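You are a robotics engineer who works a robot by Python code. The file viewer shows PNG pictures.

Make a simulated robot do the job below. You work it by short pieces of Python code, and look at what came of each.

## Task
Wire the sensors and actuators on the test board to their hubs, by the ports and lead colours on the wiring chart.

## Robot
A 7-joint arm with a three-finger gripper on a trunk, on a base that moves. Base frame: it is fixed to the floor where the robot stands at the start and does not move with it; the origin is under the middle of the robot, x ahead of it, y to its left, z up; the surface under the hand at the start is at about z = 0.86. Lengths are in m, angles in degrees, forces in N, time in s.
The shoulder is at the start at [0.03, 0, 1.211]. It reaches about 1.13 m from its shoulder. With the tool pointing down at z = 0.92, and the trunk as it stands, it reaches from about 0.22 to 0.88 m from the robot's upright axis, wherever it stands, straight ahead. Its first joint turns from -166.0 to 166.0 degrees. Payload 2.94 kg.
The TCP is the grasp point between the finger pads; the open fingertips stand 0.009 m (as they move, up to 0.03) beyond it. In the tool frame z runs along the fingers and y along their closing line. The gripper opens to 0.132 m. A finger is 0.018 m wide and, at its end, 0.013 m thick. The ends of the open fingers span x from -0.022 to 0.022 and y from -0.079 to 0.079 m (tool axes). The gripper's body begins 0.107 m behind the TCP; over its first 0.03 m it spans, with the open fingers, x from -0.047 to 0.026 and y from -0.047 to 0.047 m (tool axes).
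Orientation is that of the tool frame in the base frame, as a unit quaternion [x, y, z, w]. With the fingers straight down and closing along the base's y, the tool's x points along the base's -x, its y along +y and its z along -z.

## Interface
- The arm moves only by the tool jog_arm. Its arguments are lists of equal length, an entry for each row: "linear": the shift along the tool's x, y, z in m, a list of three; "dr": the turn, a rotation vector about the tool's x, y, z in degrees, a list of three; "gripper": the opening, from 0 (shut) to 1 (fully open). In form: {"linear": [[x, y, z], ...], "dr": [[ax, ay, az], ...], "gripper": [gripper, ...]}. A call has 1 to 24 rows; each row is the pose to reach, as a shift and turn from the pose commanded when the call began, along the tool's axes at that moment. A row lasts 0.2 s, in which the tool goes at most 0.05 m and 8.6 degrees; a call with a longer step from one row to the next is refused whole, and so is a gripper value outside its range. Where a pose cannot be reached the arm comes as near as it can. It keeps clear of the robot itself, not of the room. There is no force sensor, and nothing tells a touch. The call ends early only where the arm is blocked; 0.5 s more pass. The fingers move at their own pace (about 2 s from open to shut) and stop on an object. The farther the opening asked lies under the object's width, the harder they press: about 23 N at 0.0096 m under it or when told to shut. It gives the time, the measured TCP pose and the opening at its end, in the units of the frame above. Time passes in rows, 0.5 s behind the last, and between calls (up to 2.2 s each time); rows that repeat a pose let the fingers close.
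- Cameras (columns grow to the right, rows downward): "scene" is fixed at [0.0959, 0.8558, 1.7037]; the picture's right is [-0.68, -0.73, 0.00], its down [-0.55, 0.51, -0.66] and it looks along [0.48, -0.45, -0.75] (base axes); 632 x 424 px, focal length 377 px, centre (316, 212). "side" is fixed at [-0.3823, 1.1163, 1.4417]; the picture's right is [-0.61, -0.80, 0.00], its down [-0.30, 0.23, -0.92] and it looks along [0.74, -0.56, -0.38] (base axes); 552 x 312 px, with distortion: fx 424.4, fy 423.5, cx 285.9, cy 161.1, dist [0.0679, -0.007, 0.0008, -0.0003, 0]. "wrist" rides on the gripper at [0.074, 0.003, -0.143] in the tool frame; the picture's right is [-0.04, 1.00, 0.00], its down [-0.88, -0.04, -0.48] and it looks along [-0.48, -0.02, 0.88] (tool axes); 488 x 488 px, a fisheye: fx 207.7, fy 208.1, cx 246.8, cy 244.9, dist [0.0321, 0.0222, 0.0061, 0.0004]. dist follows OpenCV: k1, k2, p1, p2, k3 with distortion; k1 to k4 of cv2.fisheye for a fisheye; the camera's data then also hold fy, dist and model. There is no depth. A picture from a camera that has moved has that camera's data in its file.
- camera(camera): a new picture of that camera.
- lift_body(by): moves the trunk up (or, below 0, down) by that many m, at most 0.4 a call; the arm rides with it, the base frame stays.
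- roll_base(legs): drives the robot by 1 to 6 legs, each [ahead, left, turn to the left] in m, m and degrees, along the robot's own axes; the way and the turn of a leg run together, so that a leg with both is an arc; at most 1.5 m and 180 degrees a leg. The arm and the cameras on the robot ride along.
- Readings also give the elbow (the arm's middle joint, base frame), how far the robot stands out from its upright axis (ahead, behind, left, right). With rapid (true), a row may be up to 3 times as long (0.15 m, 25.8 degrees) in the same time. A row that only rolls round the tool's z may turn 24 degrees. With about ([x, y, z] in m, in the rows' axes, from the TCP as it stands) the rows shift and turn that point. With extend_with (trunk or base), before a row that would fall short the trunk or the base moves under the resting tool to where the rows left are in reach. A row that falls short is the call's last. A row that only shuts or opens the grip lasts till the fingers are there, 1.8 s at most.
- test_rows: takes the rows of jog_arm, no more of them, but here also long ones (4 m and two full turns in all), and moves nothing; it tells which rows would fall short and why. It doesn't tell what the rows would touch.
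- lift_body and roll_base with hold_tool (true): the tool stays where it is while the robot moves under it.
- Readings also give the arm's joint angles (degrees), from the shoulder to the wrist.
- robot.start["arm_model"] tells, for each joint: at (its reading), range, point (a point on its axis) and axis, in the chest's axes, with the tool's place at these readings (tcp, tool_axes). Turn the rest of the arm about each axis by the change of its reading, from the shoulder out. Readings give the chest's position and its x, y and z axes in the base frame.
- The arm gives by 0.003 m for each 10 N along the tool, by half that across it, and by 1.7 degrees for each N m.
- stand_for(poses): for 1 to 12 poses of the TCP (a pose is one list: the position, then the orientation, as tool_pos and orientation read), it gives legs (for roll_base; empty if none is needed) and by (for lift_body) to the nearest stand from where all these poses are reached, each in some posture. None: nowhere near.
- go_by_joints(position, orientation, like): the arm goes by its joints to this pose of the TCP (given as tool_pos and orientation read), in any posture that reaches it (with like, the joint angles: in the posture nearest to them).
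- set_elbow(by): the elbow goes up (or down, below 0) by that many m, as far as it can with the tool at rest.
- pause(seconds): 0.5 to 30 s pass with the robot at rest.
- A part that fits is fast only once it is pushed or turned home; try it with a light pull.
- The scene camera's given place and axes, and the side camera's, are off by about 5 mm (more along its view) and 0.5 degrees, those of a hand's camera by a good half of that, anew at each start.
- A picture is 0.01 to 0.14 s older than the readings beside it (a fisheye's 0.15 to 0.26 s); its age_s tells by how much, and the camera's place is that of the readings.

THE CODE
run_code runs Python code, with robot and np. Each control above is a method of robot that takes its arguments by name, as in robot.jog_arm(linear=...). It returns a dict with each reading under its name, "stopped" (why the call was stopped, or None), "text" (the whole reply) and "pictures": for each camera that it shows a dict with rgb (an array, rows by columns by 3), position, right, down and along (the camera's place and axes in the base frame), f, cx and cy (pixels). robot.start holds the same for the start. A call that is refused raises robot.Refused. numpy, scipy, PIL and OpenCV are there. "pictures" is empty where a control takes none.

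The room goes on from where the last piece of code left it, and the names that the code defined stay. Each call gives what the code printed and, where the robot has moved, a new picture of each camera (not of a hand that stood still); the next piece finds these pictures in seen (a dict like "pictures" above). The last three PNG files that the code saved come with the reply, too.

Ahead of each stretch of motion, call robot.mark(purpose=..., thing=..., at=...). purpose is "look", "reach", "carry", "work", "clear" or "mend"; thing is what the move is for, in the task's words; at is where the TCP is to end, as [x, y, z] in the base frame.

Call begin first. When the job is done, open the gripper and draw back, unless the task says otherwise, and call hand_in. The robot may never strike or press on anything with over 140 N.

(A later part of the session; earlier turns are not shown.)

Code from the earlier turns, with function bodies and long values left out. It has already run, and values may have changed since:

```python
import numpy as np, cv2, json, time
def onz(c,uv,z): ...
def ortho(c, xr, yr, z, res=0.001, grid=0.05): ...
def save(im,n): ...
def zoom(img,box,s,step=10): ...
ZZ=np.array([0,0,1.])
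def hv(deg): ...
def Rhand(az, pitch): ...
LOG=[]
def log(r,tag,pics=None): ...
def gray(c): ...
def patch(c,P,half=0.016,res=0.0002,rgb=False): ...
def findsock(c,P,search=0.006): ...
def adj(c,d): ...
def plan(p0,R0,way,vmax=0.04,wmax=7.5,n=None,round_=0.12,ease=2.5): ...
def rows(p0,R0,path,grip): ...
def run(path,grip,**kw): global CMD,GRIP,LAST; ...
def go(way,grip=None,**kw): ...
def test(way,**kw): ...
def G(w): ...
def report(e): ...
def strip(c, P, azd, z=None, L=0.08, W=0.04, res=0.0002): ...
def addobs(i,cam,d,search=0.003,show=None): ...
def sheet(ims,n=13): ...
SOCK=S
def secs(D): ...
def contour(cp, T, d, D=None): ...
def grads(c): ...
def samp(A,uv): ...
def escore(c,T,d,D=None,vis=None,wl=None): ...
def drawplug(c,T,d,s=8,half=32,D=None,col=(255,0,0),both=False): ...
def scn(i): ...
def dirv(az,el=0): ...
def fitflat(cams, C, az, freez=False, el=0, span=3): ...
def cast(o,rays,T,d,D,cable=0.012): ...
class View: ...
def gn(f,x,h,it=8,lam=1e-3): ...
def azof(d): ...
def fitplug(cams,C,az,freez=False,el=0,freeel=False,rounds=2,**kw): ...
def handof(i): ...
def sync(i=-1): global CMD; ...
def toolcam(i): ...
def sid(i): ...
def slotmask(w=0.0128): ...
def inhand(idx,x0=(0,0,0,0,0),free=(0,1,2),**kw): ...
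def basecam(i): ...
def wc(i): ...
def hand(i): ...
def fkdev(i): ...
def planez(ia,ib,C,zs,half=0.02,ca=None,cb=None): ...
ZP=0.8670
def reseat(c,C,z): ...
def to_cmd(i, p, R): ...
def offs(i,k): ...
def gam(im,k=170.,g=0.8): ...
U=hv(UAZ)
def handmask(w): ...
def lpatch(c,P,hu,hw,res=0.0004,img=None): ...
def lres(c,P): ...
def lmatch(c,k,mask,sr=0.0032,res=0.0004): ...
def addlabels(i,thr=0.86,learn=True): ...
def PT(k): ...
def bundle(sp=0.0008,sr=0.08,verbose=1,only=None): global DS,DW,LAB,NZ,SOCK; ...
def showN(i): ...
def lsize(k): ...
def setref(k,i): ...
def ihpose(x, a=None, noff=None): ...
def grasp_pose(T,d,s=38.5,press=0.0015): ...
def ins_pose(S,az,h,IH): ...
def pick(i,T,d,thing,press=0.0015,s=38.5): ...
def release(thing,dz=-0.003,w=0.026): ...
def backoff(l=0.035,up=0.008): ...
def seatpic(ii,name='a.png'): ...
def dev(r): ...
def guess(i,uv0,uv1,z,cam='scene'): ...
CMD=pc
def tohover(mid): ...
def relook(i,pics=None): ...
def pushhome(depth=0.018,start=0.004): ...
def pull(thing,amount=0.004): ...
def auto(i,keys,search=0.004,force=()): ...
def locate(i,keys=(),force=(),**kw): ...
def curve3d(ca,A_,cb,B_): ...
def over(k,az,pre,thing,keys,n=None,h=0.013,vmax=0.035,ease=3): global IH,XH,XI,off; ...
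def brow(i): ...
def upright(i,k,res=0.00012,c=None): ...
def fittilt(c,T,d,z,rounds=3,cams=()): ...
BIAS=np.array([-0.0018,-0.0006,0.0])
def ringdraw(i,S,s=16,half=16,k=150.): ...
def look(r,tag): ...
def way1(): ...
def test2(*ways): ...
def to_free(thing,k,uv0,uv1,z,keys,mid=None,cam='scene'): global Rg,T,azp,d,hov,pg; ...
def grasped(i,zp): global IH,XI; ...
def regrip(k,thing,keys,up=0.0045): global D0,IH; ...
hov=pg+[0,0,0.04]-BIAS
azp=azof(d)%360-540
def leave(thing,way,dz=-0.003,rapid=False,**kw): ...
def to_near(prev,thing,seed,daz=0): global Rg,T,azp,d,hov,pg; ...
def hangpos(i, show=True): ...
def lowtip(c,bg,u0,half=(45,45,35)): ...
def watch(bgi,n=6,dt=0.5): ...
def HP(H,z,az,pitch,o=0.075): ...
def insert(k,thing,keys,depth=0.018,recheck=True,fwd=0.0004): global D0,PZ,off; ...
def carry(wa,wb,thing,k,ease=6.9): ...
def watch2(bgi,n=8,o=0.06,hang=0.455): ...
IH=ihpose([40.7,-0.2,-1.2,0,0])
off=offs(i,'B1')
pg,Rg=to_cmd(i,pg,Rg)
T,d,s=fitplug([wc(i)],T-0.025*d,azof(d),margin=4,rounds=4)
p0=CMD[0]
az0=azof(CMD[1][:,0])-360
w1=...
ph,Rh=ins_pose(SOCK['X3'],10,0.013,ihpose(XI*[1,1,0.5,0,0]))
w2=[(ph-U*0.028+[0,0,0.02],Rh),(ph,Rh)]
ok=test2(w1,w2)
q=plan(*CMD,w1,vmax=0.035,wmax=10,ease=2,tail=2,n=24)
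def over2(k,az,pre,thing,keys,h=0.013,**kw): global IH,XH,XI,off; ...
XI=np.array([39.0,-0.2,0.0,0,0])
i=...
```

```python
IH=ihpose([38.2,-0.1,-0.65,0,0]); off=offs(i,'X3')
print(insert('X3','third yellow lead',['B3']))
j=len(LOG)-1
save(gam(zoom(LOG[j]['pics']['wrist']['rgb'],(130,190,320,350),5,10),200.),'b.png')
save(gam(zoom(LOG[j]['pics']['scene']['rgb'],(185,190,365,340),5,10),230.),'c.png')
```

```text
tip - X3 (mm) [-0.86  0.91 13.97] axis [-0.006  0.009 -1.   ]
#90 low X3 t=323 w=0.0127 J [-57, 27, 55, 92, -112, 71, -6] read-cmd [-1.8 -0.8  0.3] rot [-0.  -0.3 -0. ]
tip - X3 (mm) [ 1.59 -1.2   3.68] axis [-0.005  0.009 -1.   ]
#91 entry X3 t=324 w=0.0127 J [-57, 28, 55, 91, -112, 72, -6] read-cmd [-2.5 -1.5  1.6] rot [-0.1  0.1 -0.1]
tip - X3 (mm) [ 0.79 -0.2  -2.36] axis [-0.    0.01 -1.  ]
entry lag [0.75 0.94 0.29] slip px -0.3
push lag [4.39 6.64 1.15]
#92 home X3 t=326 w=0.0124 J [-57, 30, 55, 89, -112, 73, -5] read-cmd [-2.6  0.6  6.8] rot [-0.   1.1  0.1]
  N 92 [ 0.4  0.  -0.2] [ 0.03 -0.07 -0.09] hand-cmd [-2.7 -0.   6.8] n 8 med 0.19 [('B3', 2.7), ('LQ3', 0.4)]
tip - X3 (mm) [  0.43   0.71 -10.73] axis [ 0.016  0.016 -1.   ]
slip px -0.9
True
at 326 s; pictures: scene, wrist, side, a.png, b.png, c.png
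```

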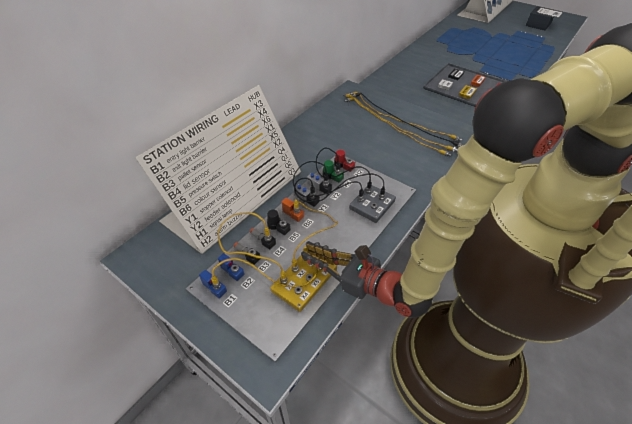

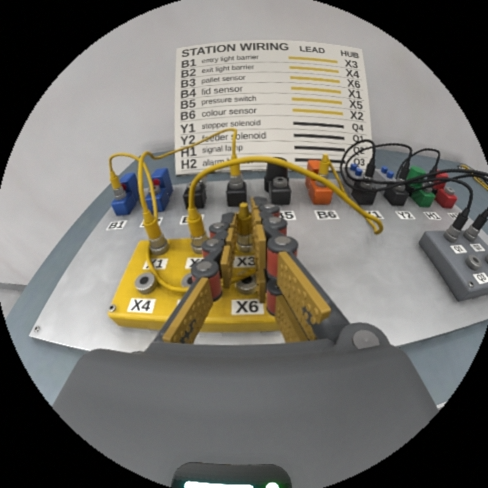

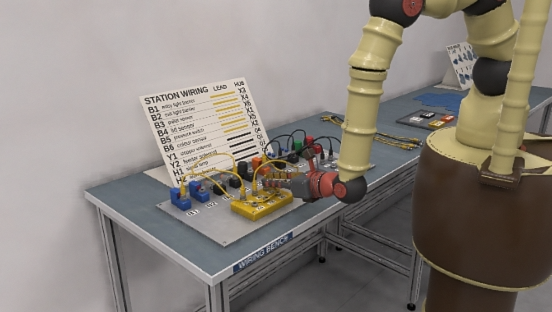

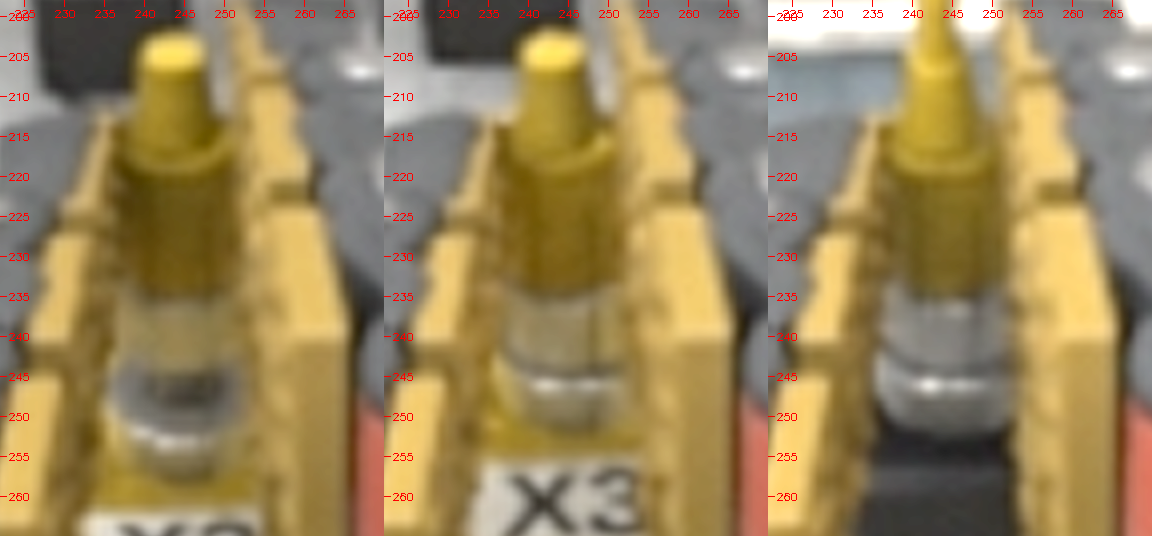

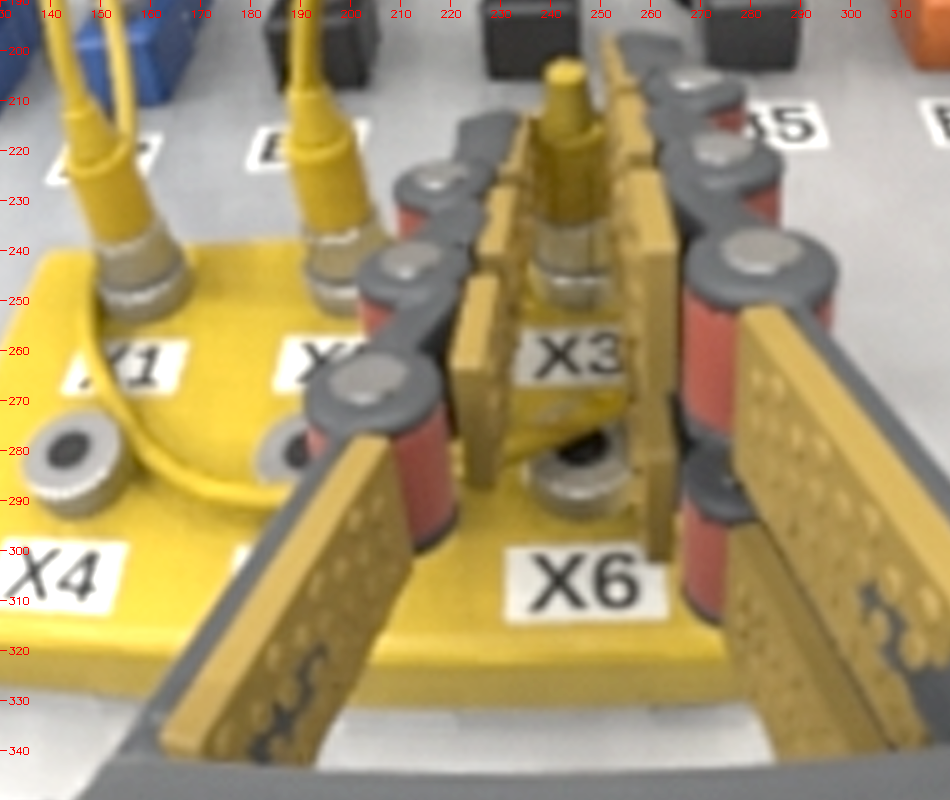

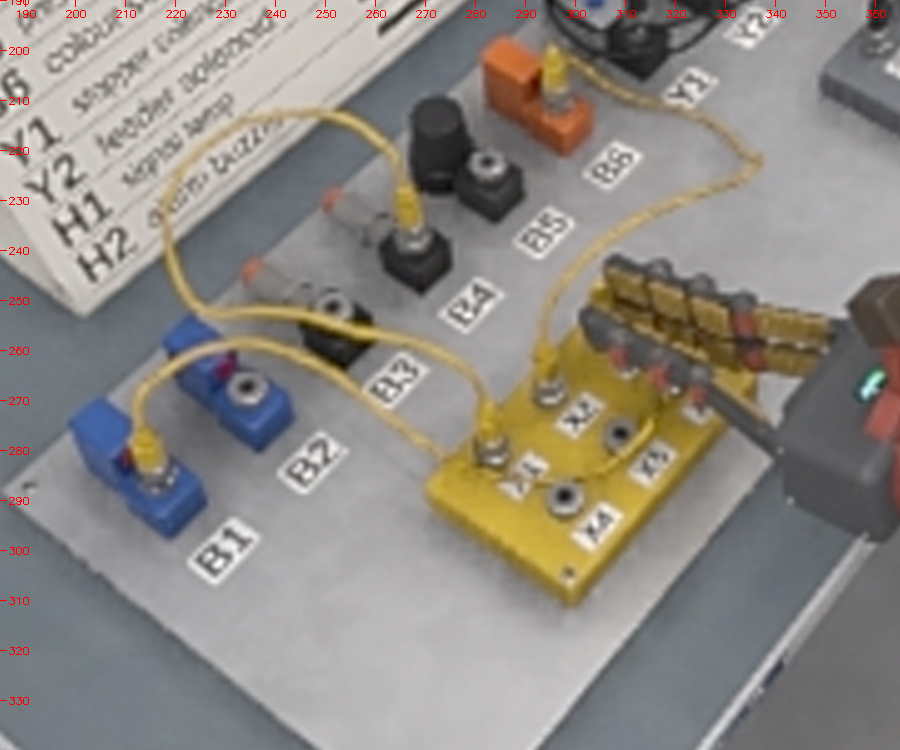

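```python
save(np.hstack([upright(92,'X3'),upright(75,'X2'),upright(92,'X1')]),'c.png')
if pull('third yellow lead in X3'):
    r=leave('third yellow lead in X3',[backoff(0.035,0.012),(CMD[0]-U*0.062+[0,0,0.045],10,22)],vmax=0.02,ease=1.5,tail=2)
    i=look(r,'left X3'); locate(i,['X4'])
    save(gam(zoom(LOG[i]['pics']['wrist']['rgb'],(130,150,330,330),5,10),200.),'a.png')
    save(np.hstack([gam(zoom(LOG[i]['pics']['scene']['rgb'],(265,235,340,310),7,5),220.),gam(zoom(LOG[i]['pics']['side']['rgb'],(225,155,300,230),7,5),220.)]),'b.png')
```

```text
pull lag [-2.84 -3.7  -0.32] hand rose 0.3 mm of 10.6
#93 left X3 t=329 w=0.0276 J [-64, 18, 53, 100, -103, 66, -9] read-cmd [-1.7 -1.3  0.3] rot [ 0.4 -0.1  0.1]
  N 93 [1.  0.7 0.8] [ 0.   -0.1  -0.12] hand-cmd [-1.5 -2.6 -0.8] n 10 med 0.15 []
at 329 s; pictures: scene, wrist, side, c.png, a.png, b.png
```

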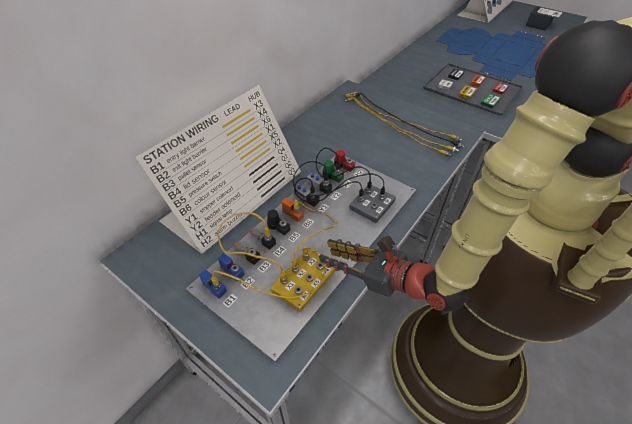

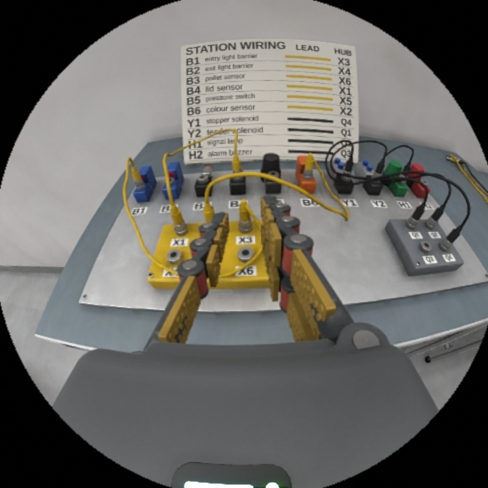

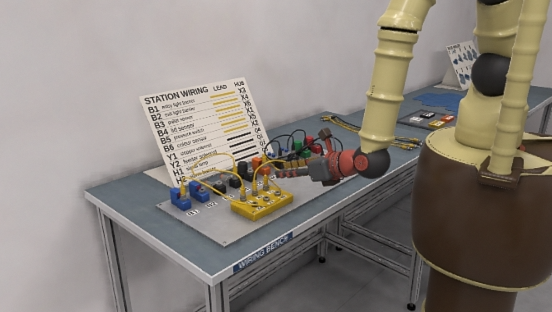

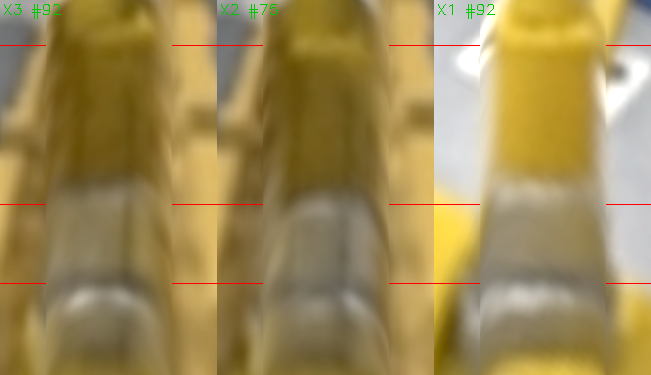

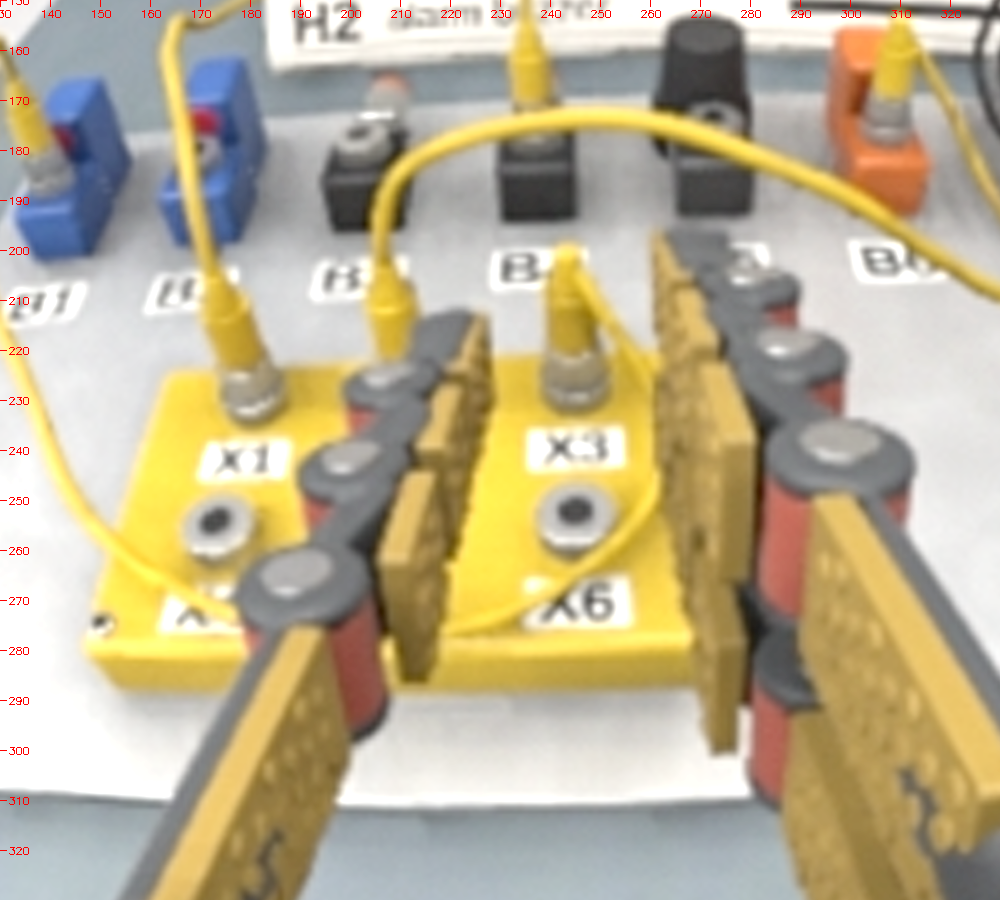

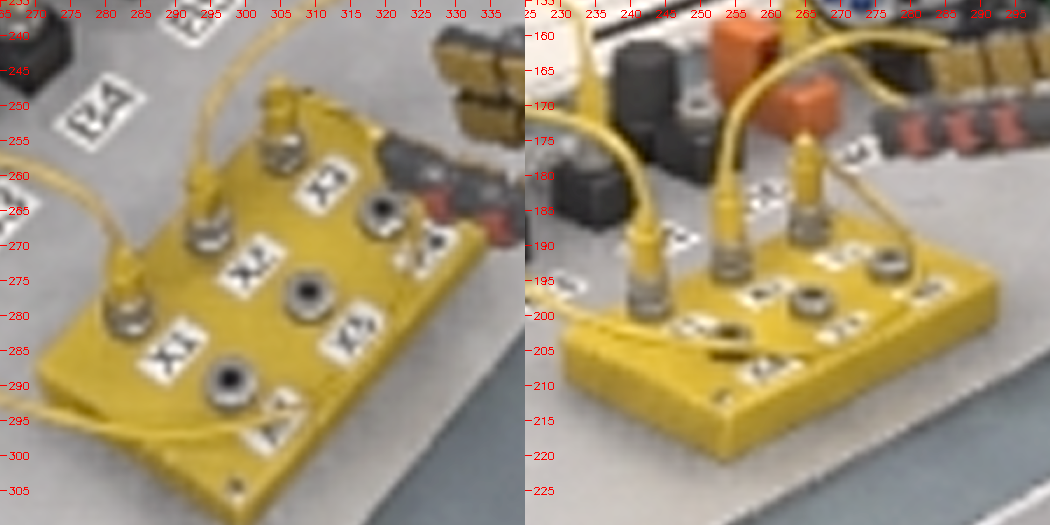

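```python
curve3d(scn(93),[(214,268),(222,263),(235,270),(250,283),(265,292),(285,297),(305,294)],sid(93),[(182,183),(184,177),(192,176),(202,181),(214,191),(226,198),(240,202),(255,205),(268,205)])
T4,d4=guess(93,(450.5,154.5),(437,149.5),ZP)
T4,d4,s=fitplug([wc(77),wc(62)],T4-0.025*d4,azof(d4),margin=3,rounds=3); print(T4,azof(d4),s)
save(gam(zoom(LOG[93]['pics']['scene']['rgb'],(335,80,475,180),7,10),200.),'b.png')
def go_near(thing,seed,first,daz=0):
    global T,d,pg,Rg,hov,azp
    T,d=seed; dd=hv(azof(d)+daz)
    pg,Rg=grasp_pose(T-0.036*d+0.036*dd,dd); hov=pg+[0,0,0.04]-BIAS; azp=azof(dd)%360-540
    w1=first+[([0.49,0.33,1.15],-90,72),([0.53,0.17,1.15],-165,95)]
    w2=[([0.55,0.04,1.13],-220,100),([0.55,hov[1]*0.8,1.07],-285,98),(hov+[0,0,0.05],azp+14,104),(hov,Rg)]
    if not test2(w1,w2): print('NOT REACHABLE'); return None
    robot.mark(purpose='reach',thing=thing+', near plug',at=pg.tolist())
    r=run(plan(*CMD,w1,vmax=0.05,wmax=9.5,ease=2,tail=0,n=20),G(0.028),rapid=True)
    if r.get('bad'): return None
    r=run(plan(*CMD,w2,vmax=0.045,wmax=9.5,ease=2,tail=4,n=24),G(0.028),rapid=True)
    i=look(r,'hover near'); locate(i,['Q3','H2'])
    T,d,s=fitplug([wc(i)],T-0.025*d,azof(d),margin=4,rounds=4); print(T,round(azof(d),1),round(s,1))
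    save(drawplug(wc(i),T,d,8,28,both=True),'a.png'); return i
i=go_near('fourth yellow lead',(T4,d4),[([0.445,0.455,1.09],-12,38)])
```

```text
(214, 268) [[0.615, 0.701, 0.966]]
(222, 263) [[0.616, 0.679, 0.963]]
(235, 270) [[0.582, 0.667, 0.958]]
(250, 283) [[0.537, 0.659, 0.946]]
(265, 292) [[0.501, 0.645, 0.934]]
(285, 297) [[0.464, 0.617, 0.925]]
(305, 294) [[0.445, 0.573, 0.91]]
plug [ 0.5199 -0.169   0.867 ] -167.8 4.8
[ 0.5197 -0.1665  0.867 ] -169.1238694166871 5.348972813648918
ik worst 0.0000 min [ -63.  -17.   27.   90. -102.   39.  -37.] max [ 40.  18.  52. 117.  -1.  65. 158.] step [ 6.  6.  7.  4. 18.  5. 15.]
#94 hover near t=340 w=0.0276 J [40, 15, 44, 92, -12, 44, 158] read-cmd [-1.8 -1.3 -0.5] rot [ 0.1 -0.3 -0.2]
no landmarks
[ 0.5198 -0.1645  0.867 ] -171.3 3.9
at 340 s; pictures: scene, wrist, side, b.png, a.png
```

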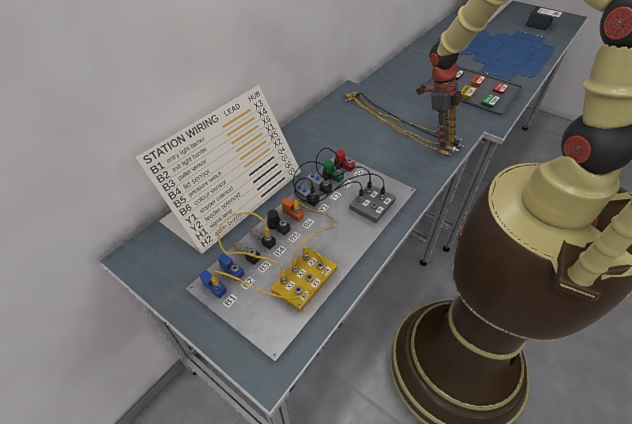

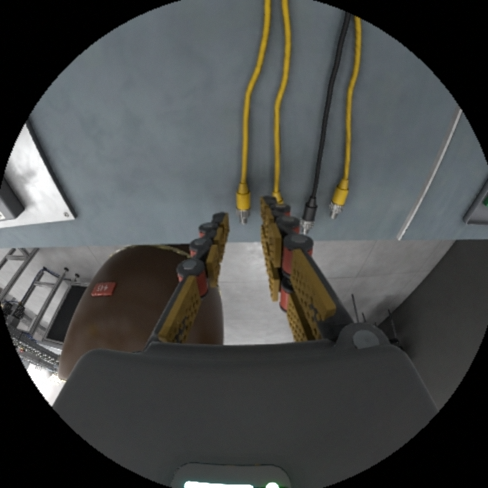

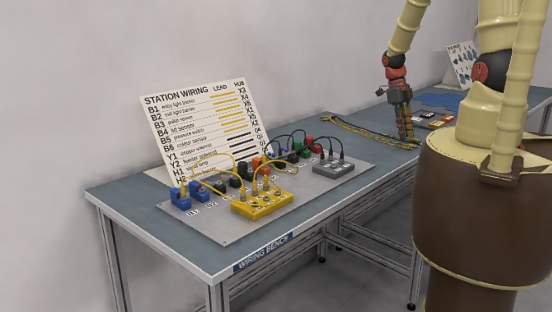

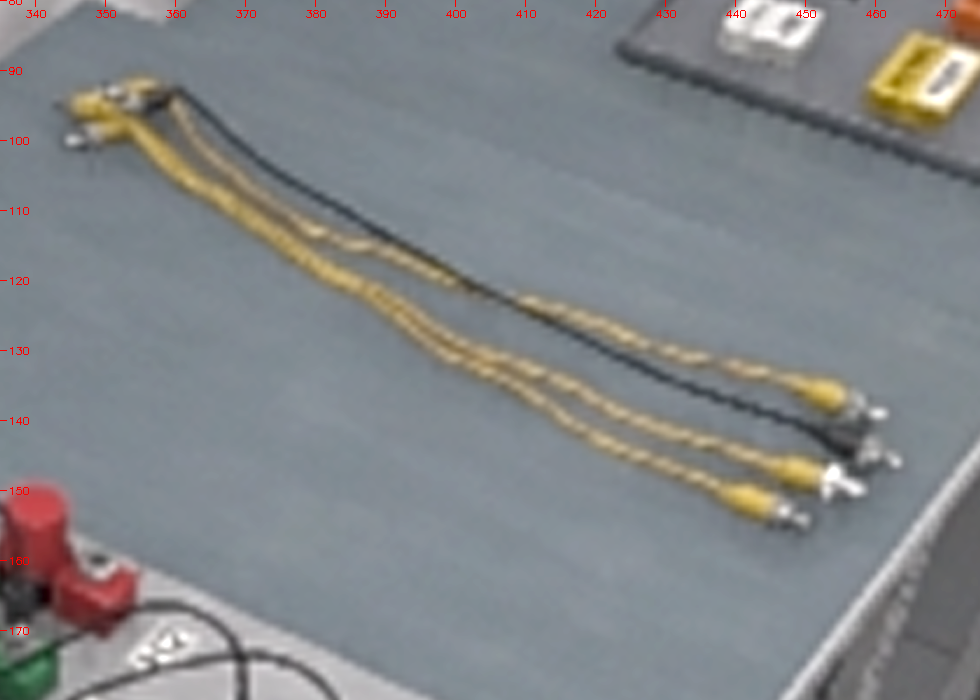

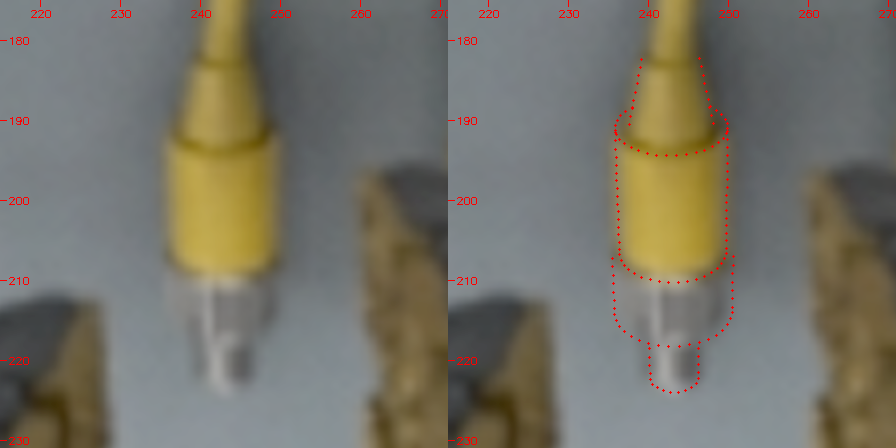

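```python
T5,d5=guess(93,(458,149.5),(444,146),ZP)
T5,d5,s=fitplug([wc(77),wc(76)],T5-0.025*d5,azof(d5),margin=3,rounds=3); print(T5,azof(d5),s)
n=np.cross(ZZ,d)
for s_ in (0.015,0.03,0.04,0.052): q=T5-s_*d5; print(s_,'s %.1f lat %.1f'%((T-q)@d*1e3,(q-T)@n*1e3))
c=onz(wc(i),np.array([[277.5,190],[277,170],[276,150]],float),0.8625)
for q in c: print('cable s %.1f lat %.1f'%((T-q)@d*1e3,(q-T)@n*1e3))
```

```text
plug [ 0.5185 -0.2091  0.867 ] -160.7 5.4
[ 0.5193 -0.2053  0.867 ] -164.6575134824536 4.5474925286638985
0.015 s 8.2 lat 38.5
0.03 s 23.1 lat 36.8
0.04 s 33.1 lat 35.7
0.052 s 45.0 lat 34.3
cable s 38.3 lat 35.1
cable s 60.6 lat 32.8
cable s 80.9 lat 30.3
at 340 s; pictures: none, as the robot has not moved
```

```python
GRIP=G(0.024)
r=pick(i,T,d,'fourth yellow lead, near plug',s=39.5,press=0.0008)
i=look(r,'closed'); print(grasped(i,ZP))
```

```text
#95 closed t=342 w=0.0127 J [40, 18, 46, 90, -12, 41, 161] read-cmd [-1.7  1.1  0.8] rot [-0.  -0.4  0.1]
in hand [39.   -0.39  0.4   0.    0.  ] 5.1 low corner z 0.8589 tip z-plane 0.8 mm
True
at 342 s; pictures: scene, wrist, side, g.png
```

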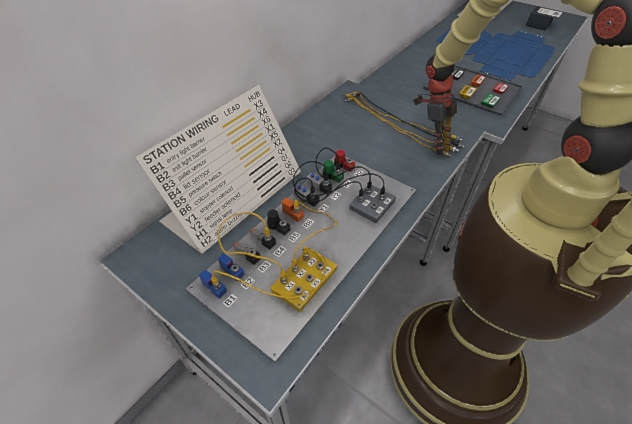

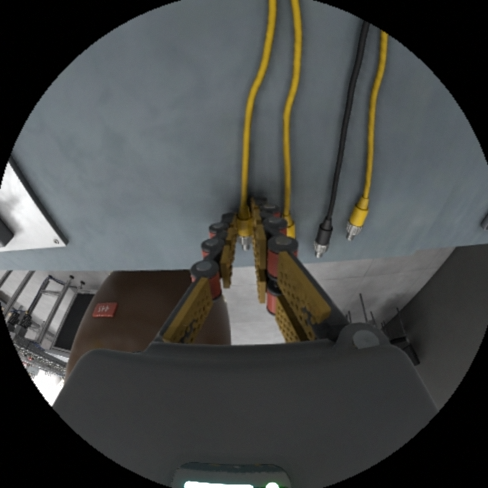

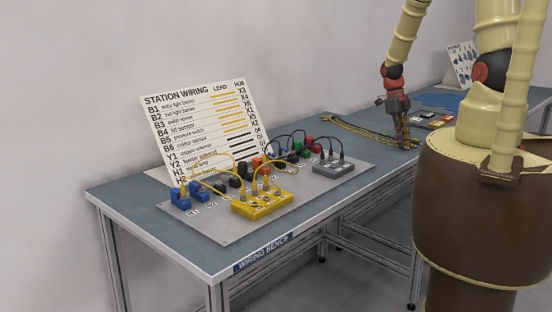

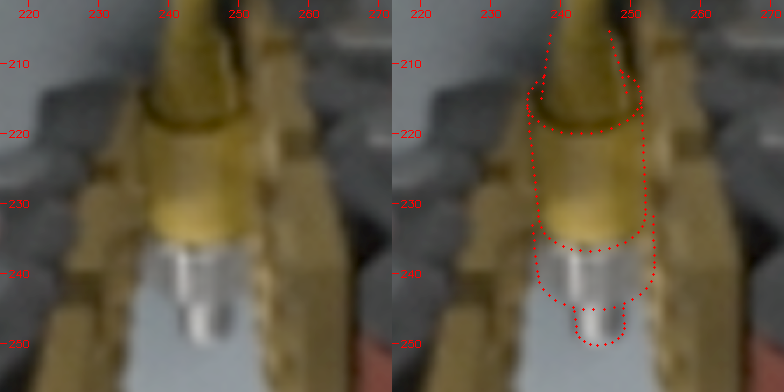

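```python
o1=ortho(wc(78),(0.5,1.06),(-0.32,-0.08),0.864,0.0006); o2=ortho(scn(95),(0.5,1.06),(-0.32,-0.08),0.864,0.0006); o3=ortho(wc(79),(0.5,1.06),(-0.32,-0.08),0.864,0.0006); o4=ortho(wc(64),(0.5,1.06),(-0.32,-0.08),0.864,0.0006)
save(np.hstack([o1,o2,o3,o4]),'a.png')
```

```text
at 342 s; pictures: a.png
```

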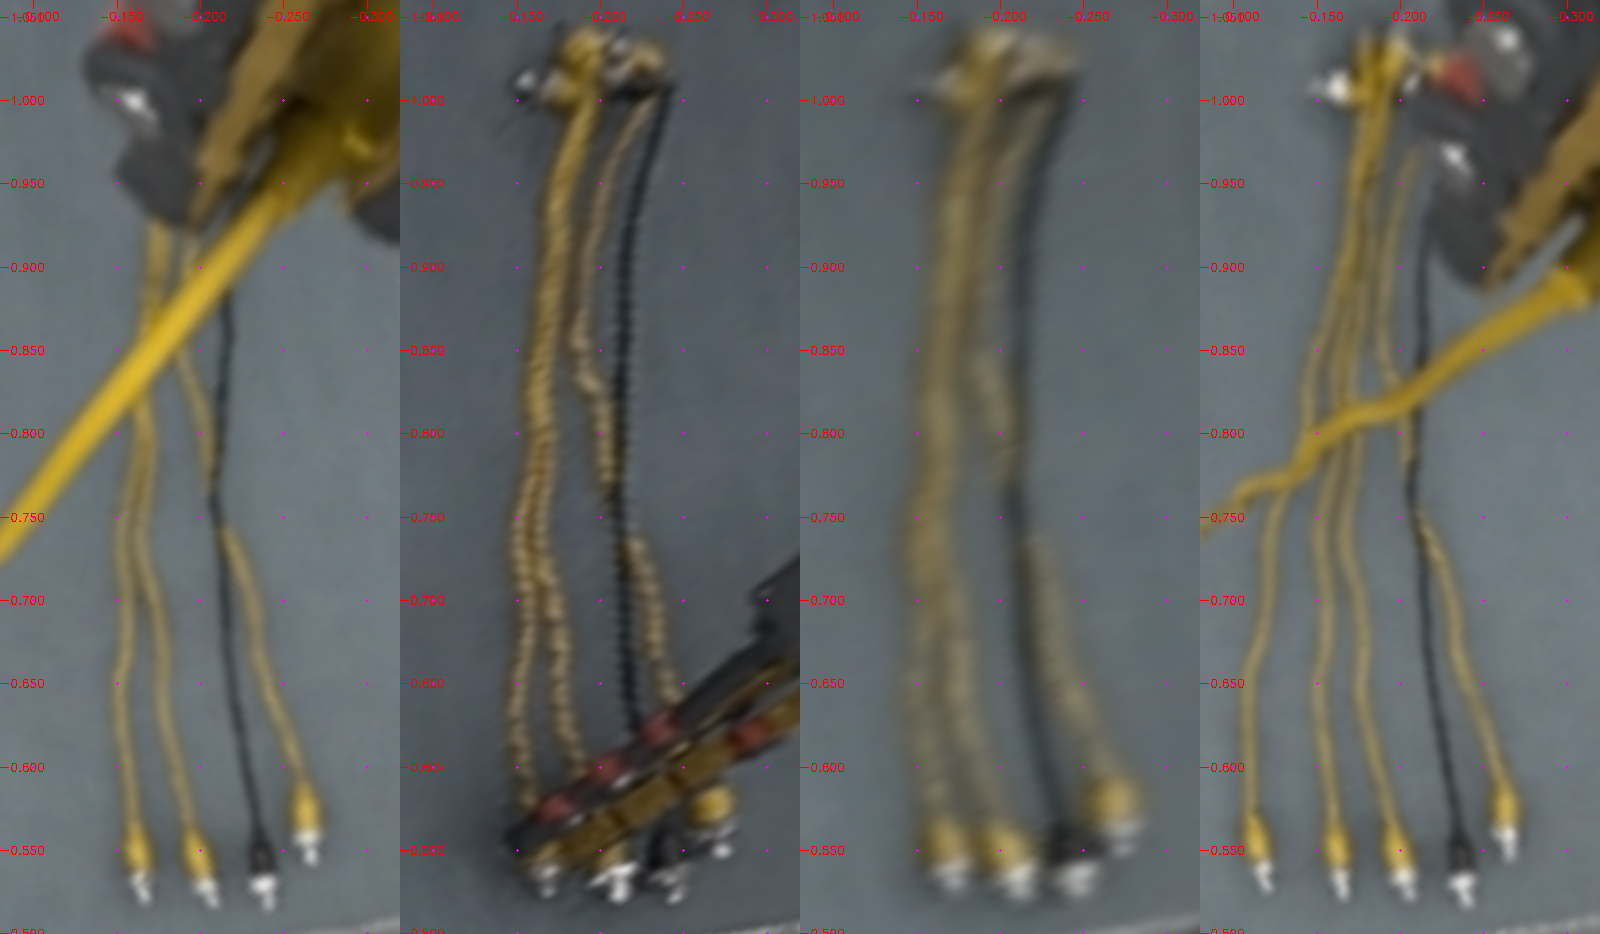

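```python
p0=CMD[0]; az0=azof(CMD[1][:,0]); print(p0,az0)
wa=[(p0+[0.003,0.002,0.05],az0+2,106),([0.60,-0.14,1.10],az0+15,100),([0.665,-0.15,1.27],50,92),HP([0.70,-0.075],1.40,95,92),HP([0.65,-0.02],1.50,145,98)]
wb=[HP([0.58,0.12],1.51,200,100,0.07),HP([0.49,0.32],1.505,255,85,0.07),HP([0.43,0.53],1.47,305,60,0.075),HP([0.425,0.68],1.385,338,42,0.08)]
q=plan(wa[-1][0],Rhand(*wa[-1][1:]),wb,n=24,vmax=0.045,wmax=8.2,ease=6.9,tail=0)
print('wrist-cam',np.linalg.norm(np.array([a[0]-a[1][:,2]*0.29 for a in q])-[0.096,0.856,1.70],axis=1).min())
if test2(wa,wb):
    robot.mark(purpose='carry',thing='fourth yellow lead to B3',at=(SOCK['B3']+[-0.025,0.01,0.05]).tolist())
    r=go(wa,0.0,n=24,ease=2.5,tail=0,vmax=0.045,wmax=8.2)
    i=look(r,'lifted')
    save(zoom(LOG[i]['pics']['scene']['rgb'],(300,0,500,200),4),'a.png')
```

```text
[ 0.5612 -0.1572  0.893 ] 8.727714649292324
wrist-cam 0.1441799055828147
ik worst 0.0040 min [-69.  -4. -10.  49. -46.  41. -75.] max [ 40.  48.  45.  94.   0. 115. 161.] step [ 9. 12. 12.  6.  8.  7. 15.]
at 342 s; pictures: none, as the robot has not moved
```

```python
print(test2(wa))
wb=[HP([0.58,0.12],1.51,200,100,0.07),HP([0.50,0.32],1.50,255,85,0.07),HP([0.44,0.52],1.455,308,58,0.075),HP([0.43,0.672],1.375,343,40,0.08)]
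q=plan(wa[-1][0],Rhand(*wa[-1][1:]),wb,n=24,vmax=0.045,wmax=8.2,ease=6.9,tail=0)
print('wrist-cam',np.linalg.norm(np.array([a[0]-a[1][:,2]*0.29 for a in q])-[0.096,0.856,1.70],axis=1).round(2))
print(test2(wa,wb))
wa2=[(p0+[0.003,0.002,0.05],az0+2,106),([0.60,-0.135,1.10],az0+15,102),([0.655,-0.14,1.27],50,96),HP([0.70,-0.075],1.40,95,94),HP([0.65,-0.02],1.50,145,98)]
print(test2(wa2), test2(wa2,wb))
```

```text
ik worst 0.0000 min [ 27.   1.  11.  64. -12.  41.  27.] max [ 40.  19.  45.  94.  -2.  92. 161.] step [ 3.  6.  5.  6.  3.  7. 15.]
True
wrist-cam [1.07 1.06 1.04 1.02 0.99 0.96 0.92 0.88 0.83 0.78 0.72 0.66 0.59 0.51 0.43 0.36 0.28 0.22 0.19 0.17 0.17 0.17 0.17 0.17]
ik worst 0.0000 min [-70.  -4.   7.  49. -48.  41. -74.] max [ 40.  34.  45.  94.   0. 113. 161.] step [ 9.  6.  5.  6.  8.  7. 15.]
True
ik worst 0.0000 min [ 27.   1.  10.  64. -12.  41.  27.] max [ 40.  19.  45.  94.  -4.  92. 161.] step [ 3.  6.  5.  6.  2.  7. 15.]
ik worst 0.0000 min [-70.  -3.   7.  49. -48.  41. -74.] max [ 40.  34.  45.  94.   0. 113. 161.] step [ 9.  6.  5.  6.  8.  7. 15.]
True True
at 342 s; pictures: none, as the robot has not moved
```

```python
robot.mark(purpose='carry',thing='fourth yellow lead to B3',at=(SOCK['B3']+[-0.025,0.01,0.05]).tolist())
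r=go(wa2,0.0,n=24,ease=2.5,tail=0,vmax=0.045,wmax=8.2)
i=look(r,'lifted')
save(zoom(LOG[i]['pics']['scene']['rgb'],(300,0,500,200),4),'a.png')
```

```text
#96 lifted t=348 w=0.0127 J [28, 7, 9, 64, -4, 93, 26] read-cmd [ 0.4 -1.2  1.3] rot [ 0.3  0.3 -0. ]
at 348 s; pictures: scene, wrist, side, a.png
```

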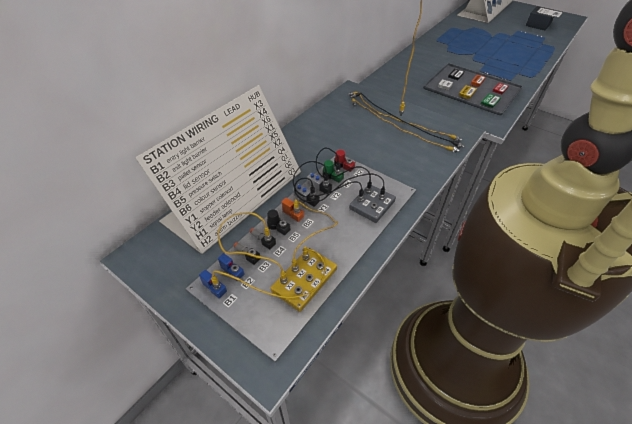

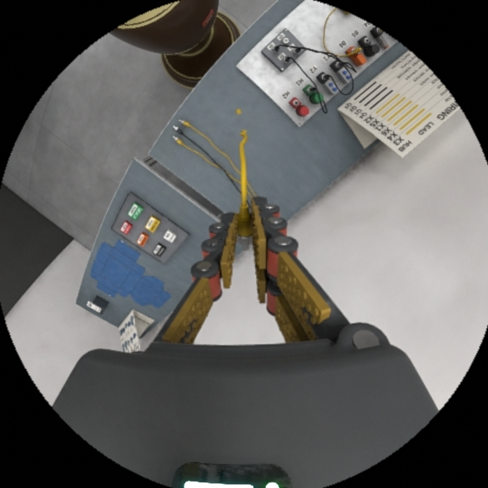

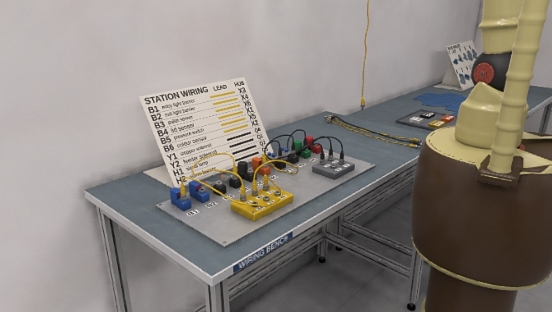

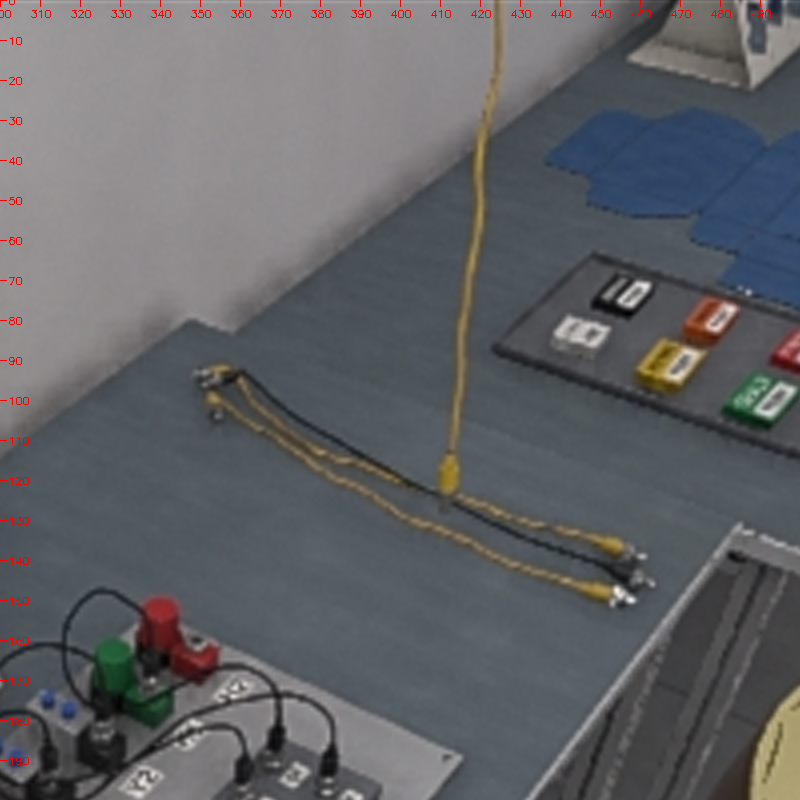

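```python
r=run(plan(*CMD,wb,n=24,vmax=0.045,wmax=8.2,ease=6.9,tail=0),0.0,rapid=True); i=look(r,'hanging'); hangpos(i)
print(CMD[0]); Pw=watch2(95,7,o=0.08,hang=0.45)
```

```text
#97 hanging t=356 w=0.0127 J [-70, 32, 10, 55, -48, 98, -73] read-cmd [-0.7  0.3 -1.1] rot [-0.3 -0.2  0.1]
expected tip [0.4252 0.6735 0.915 ]
[0.3535 0.6954 1.375 ]
None [276.3 328. ] [230.6 208. ] [0.4052 0.6836 0.9561] [0.4192 0.6785 0.925 ]
None [274.9 308. ] [232.8 202. ] [0.4479 0.6534 0.9444] [0.4583 0.6509 0.925 ]
None [317. 296.] [233.7 206. ] [0.4219 0.6123 0.945 ] [0.4157 0.561  0.925 ]
None [279.7 321. ] [233.3 215. ] [0.4293 0.6611 0.9187] [0.4268 0.6629 0.925 ]
None [280.6 337. ] [230.6 218. ] [0.3934 0.6879 0.9362] [0.3973 0.6846 0.925 ]
None [276.6 332. ] [228.5 211. ] [0.4006 0.6896 0.9523] [0.4117 0.6837 0.925 ]
None [272.5 312. ] [229.2 203. ] [0.4431 0.665  0.9475] [0.4544 0.661  0.925 ]
mid [0.4278 0.6228 0.925 ] amp [0.0305 0.0618 0.    ]
at 359 s; pictures: scene, wrist, side, h.png
```

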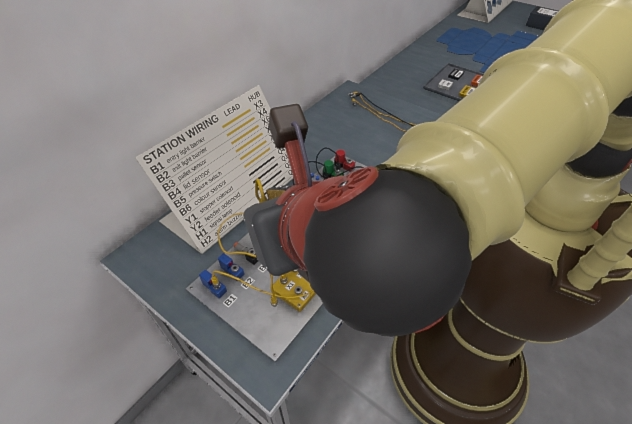

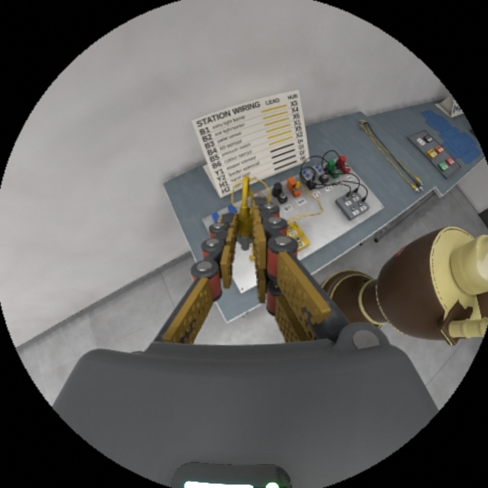

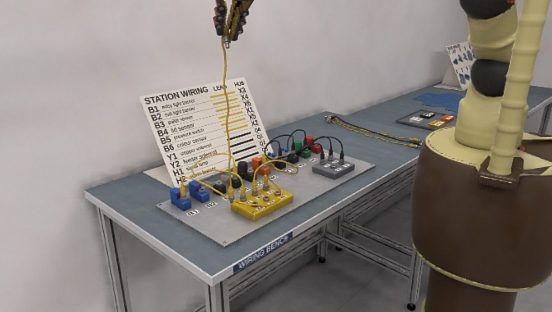

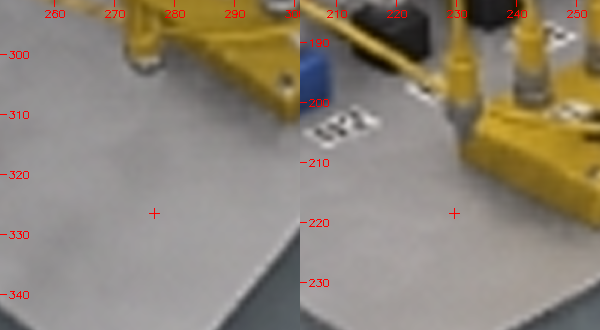

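```python
wl=[(np.array([0.357,0.710,1.305]),-19,40),HP([0.505,0.675],1.29,-24,36),HP([0.61,0.645],1.22,-28,28),HP([0.675,0.585],1.11,-28,19)]
ph,Rh=ins_pose(SOCK['B3'],-28,0.013,ihpose(XI*[1,1,0.5,0,0]))
print(len(plan(*CMD,wl+[(ph+[0,0,0.05],Rh),(ph,Rh)],vmax=0.035,ease=2.5)))
i=over2('B3',-28,lambda ph,Rh:wl+[(ph+[0,0,0.05],Rh)],'fourth yellow lead',['B2','B5','X4','X5','X6'],n=24,vmax=0.035,ease=2.5)
if i:
    save(gam(zoom(LOG[i]['pics']['scene']['rgb'],(185,190,345,380),5,10),230.),'b.png')
    save(gam(zoom(LOG[i]['pics']['side']['rgb'],(140,130,320,260),5,10),230.),'c.png')
```

```text
21
ik worst 0.0000 min [-70.  33.  10.  51. -73.  84. -73.] max [-51.  61.  26.  57. -47.  97. -41.] step [5. 6. 5. 4. 6. 3. 7.]
#98 over B3 t=364 w=0.0127 J [-52, 60, 26, 54, -72, 84, -40] read-cmd [-2.5  0.3 -0.6] rot [ 0.  -0.3 -0. ]
  N 98 [0.4 0.4 0.9] [-0.1  -0.1  -0.08] hand-cmd [-2.3 -0.5 -1.3] n 6 med 0.12 []
in hand now [39.03  0.09 -1.37  0.    0.  ] 5.0 at grip [39.   -0.39  0.4   0.    0.  ]
tip - B3 (mm) [-0.54  0.44 11.56] axis [ 0.01   0.025 -1.   ]
at 365 s; pictures: scene, wrist, side, a.png, b.png, c.png
```

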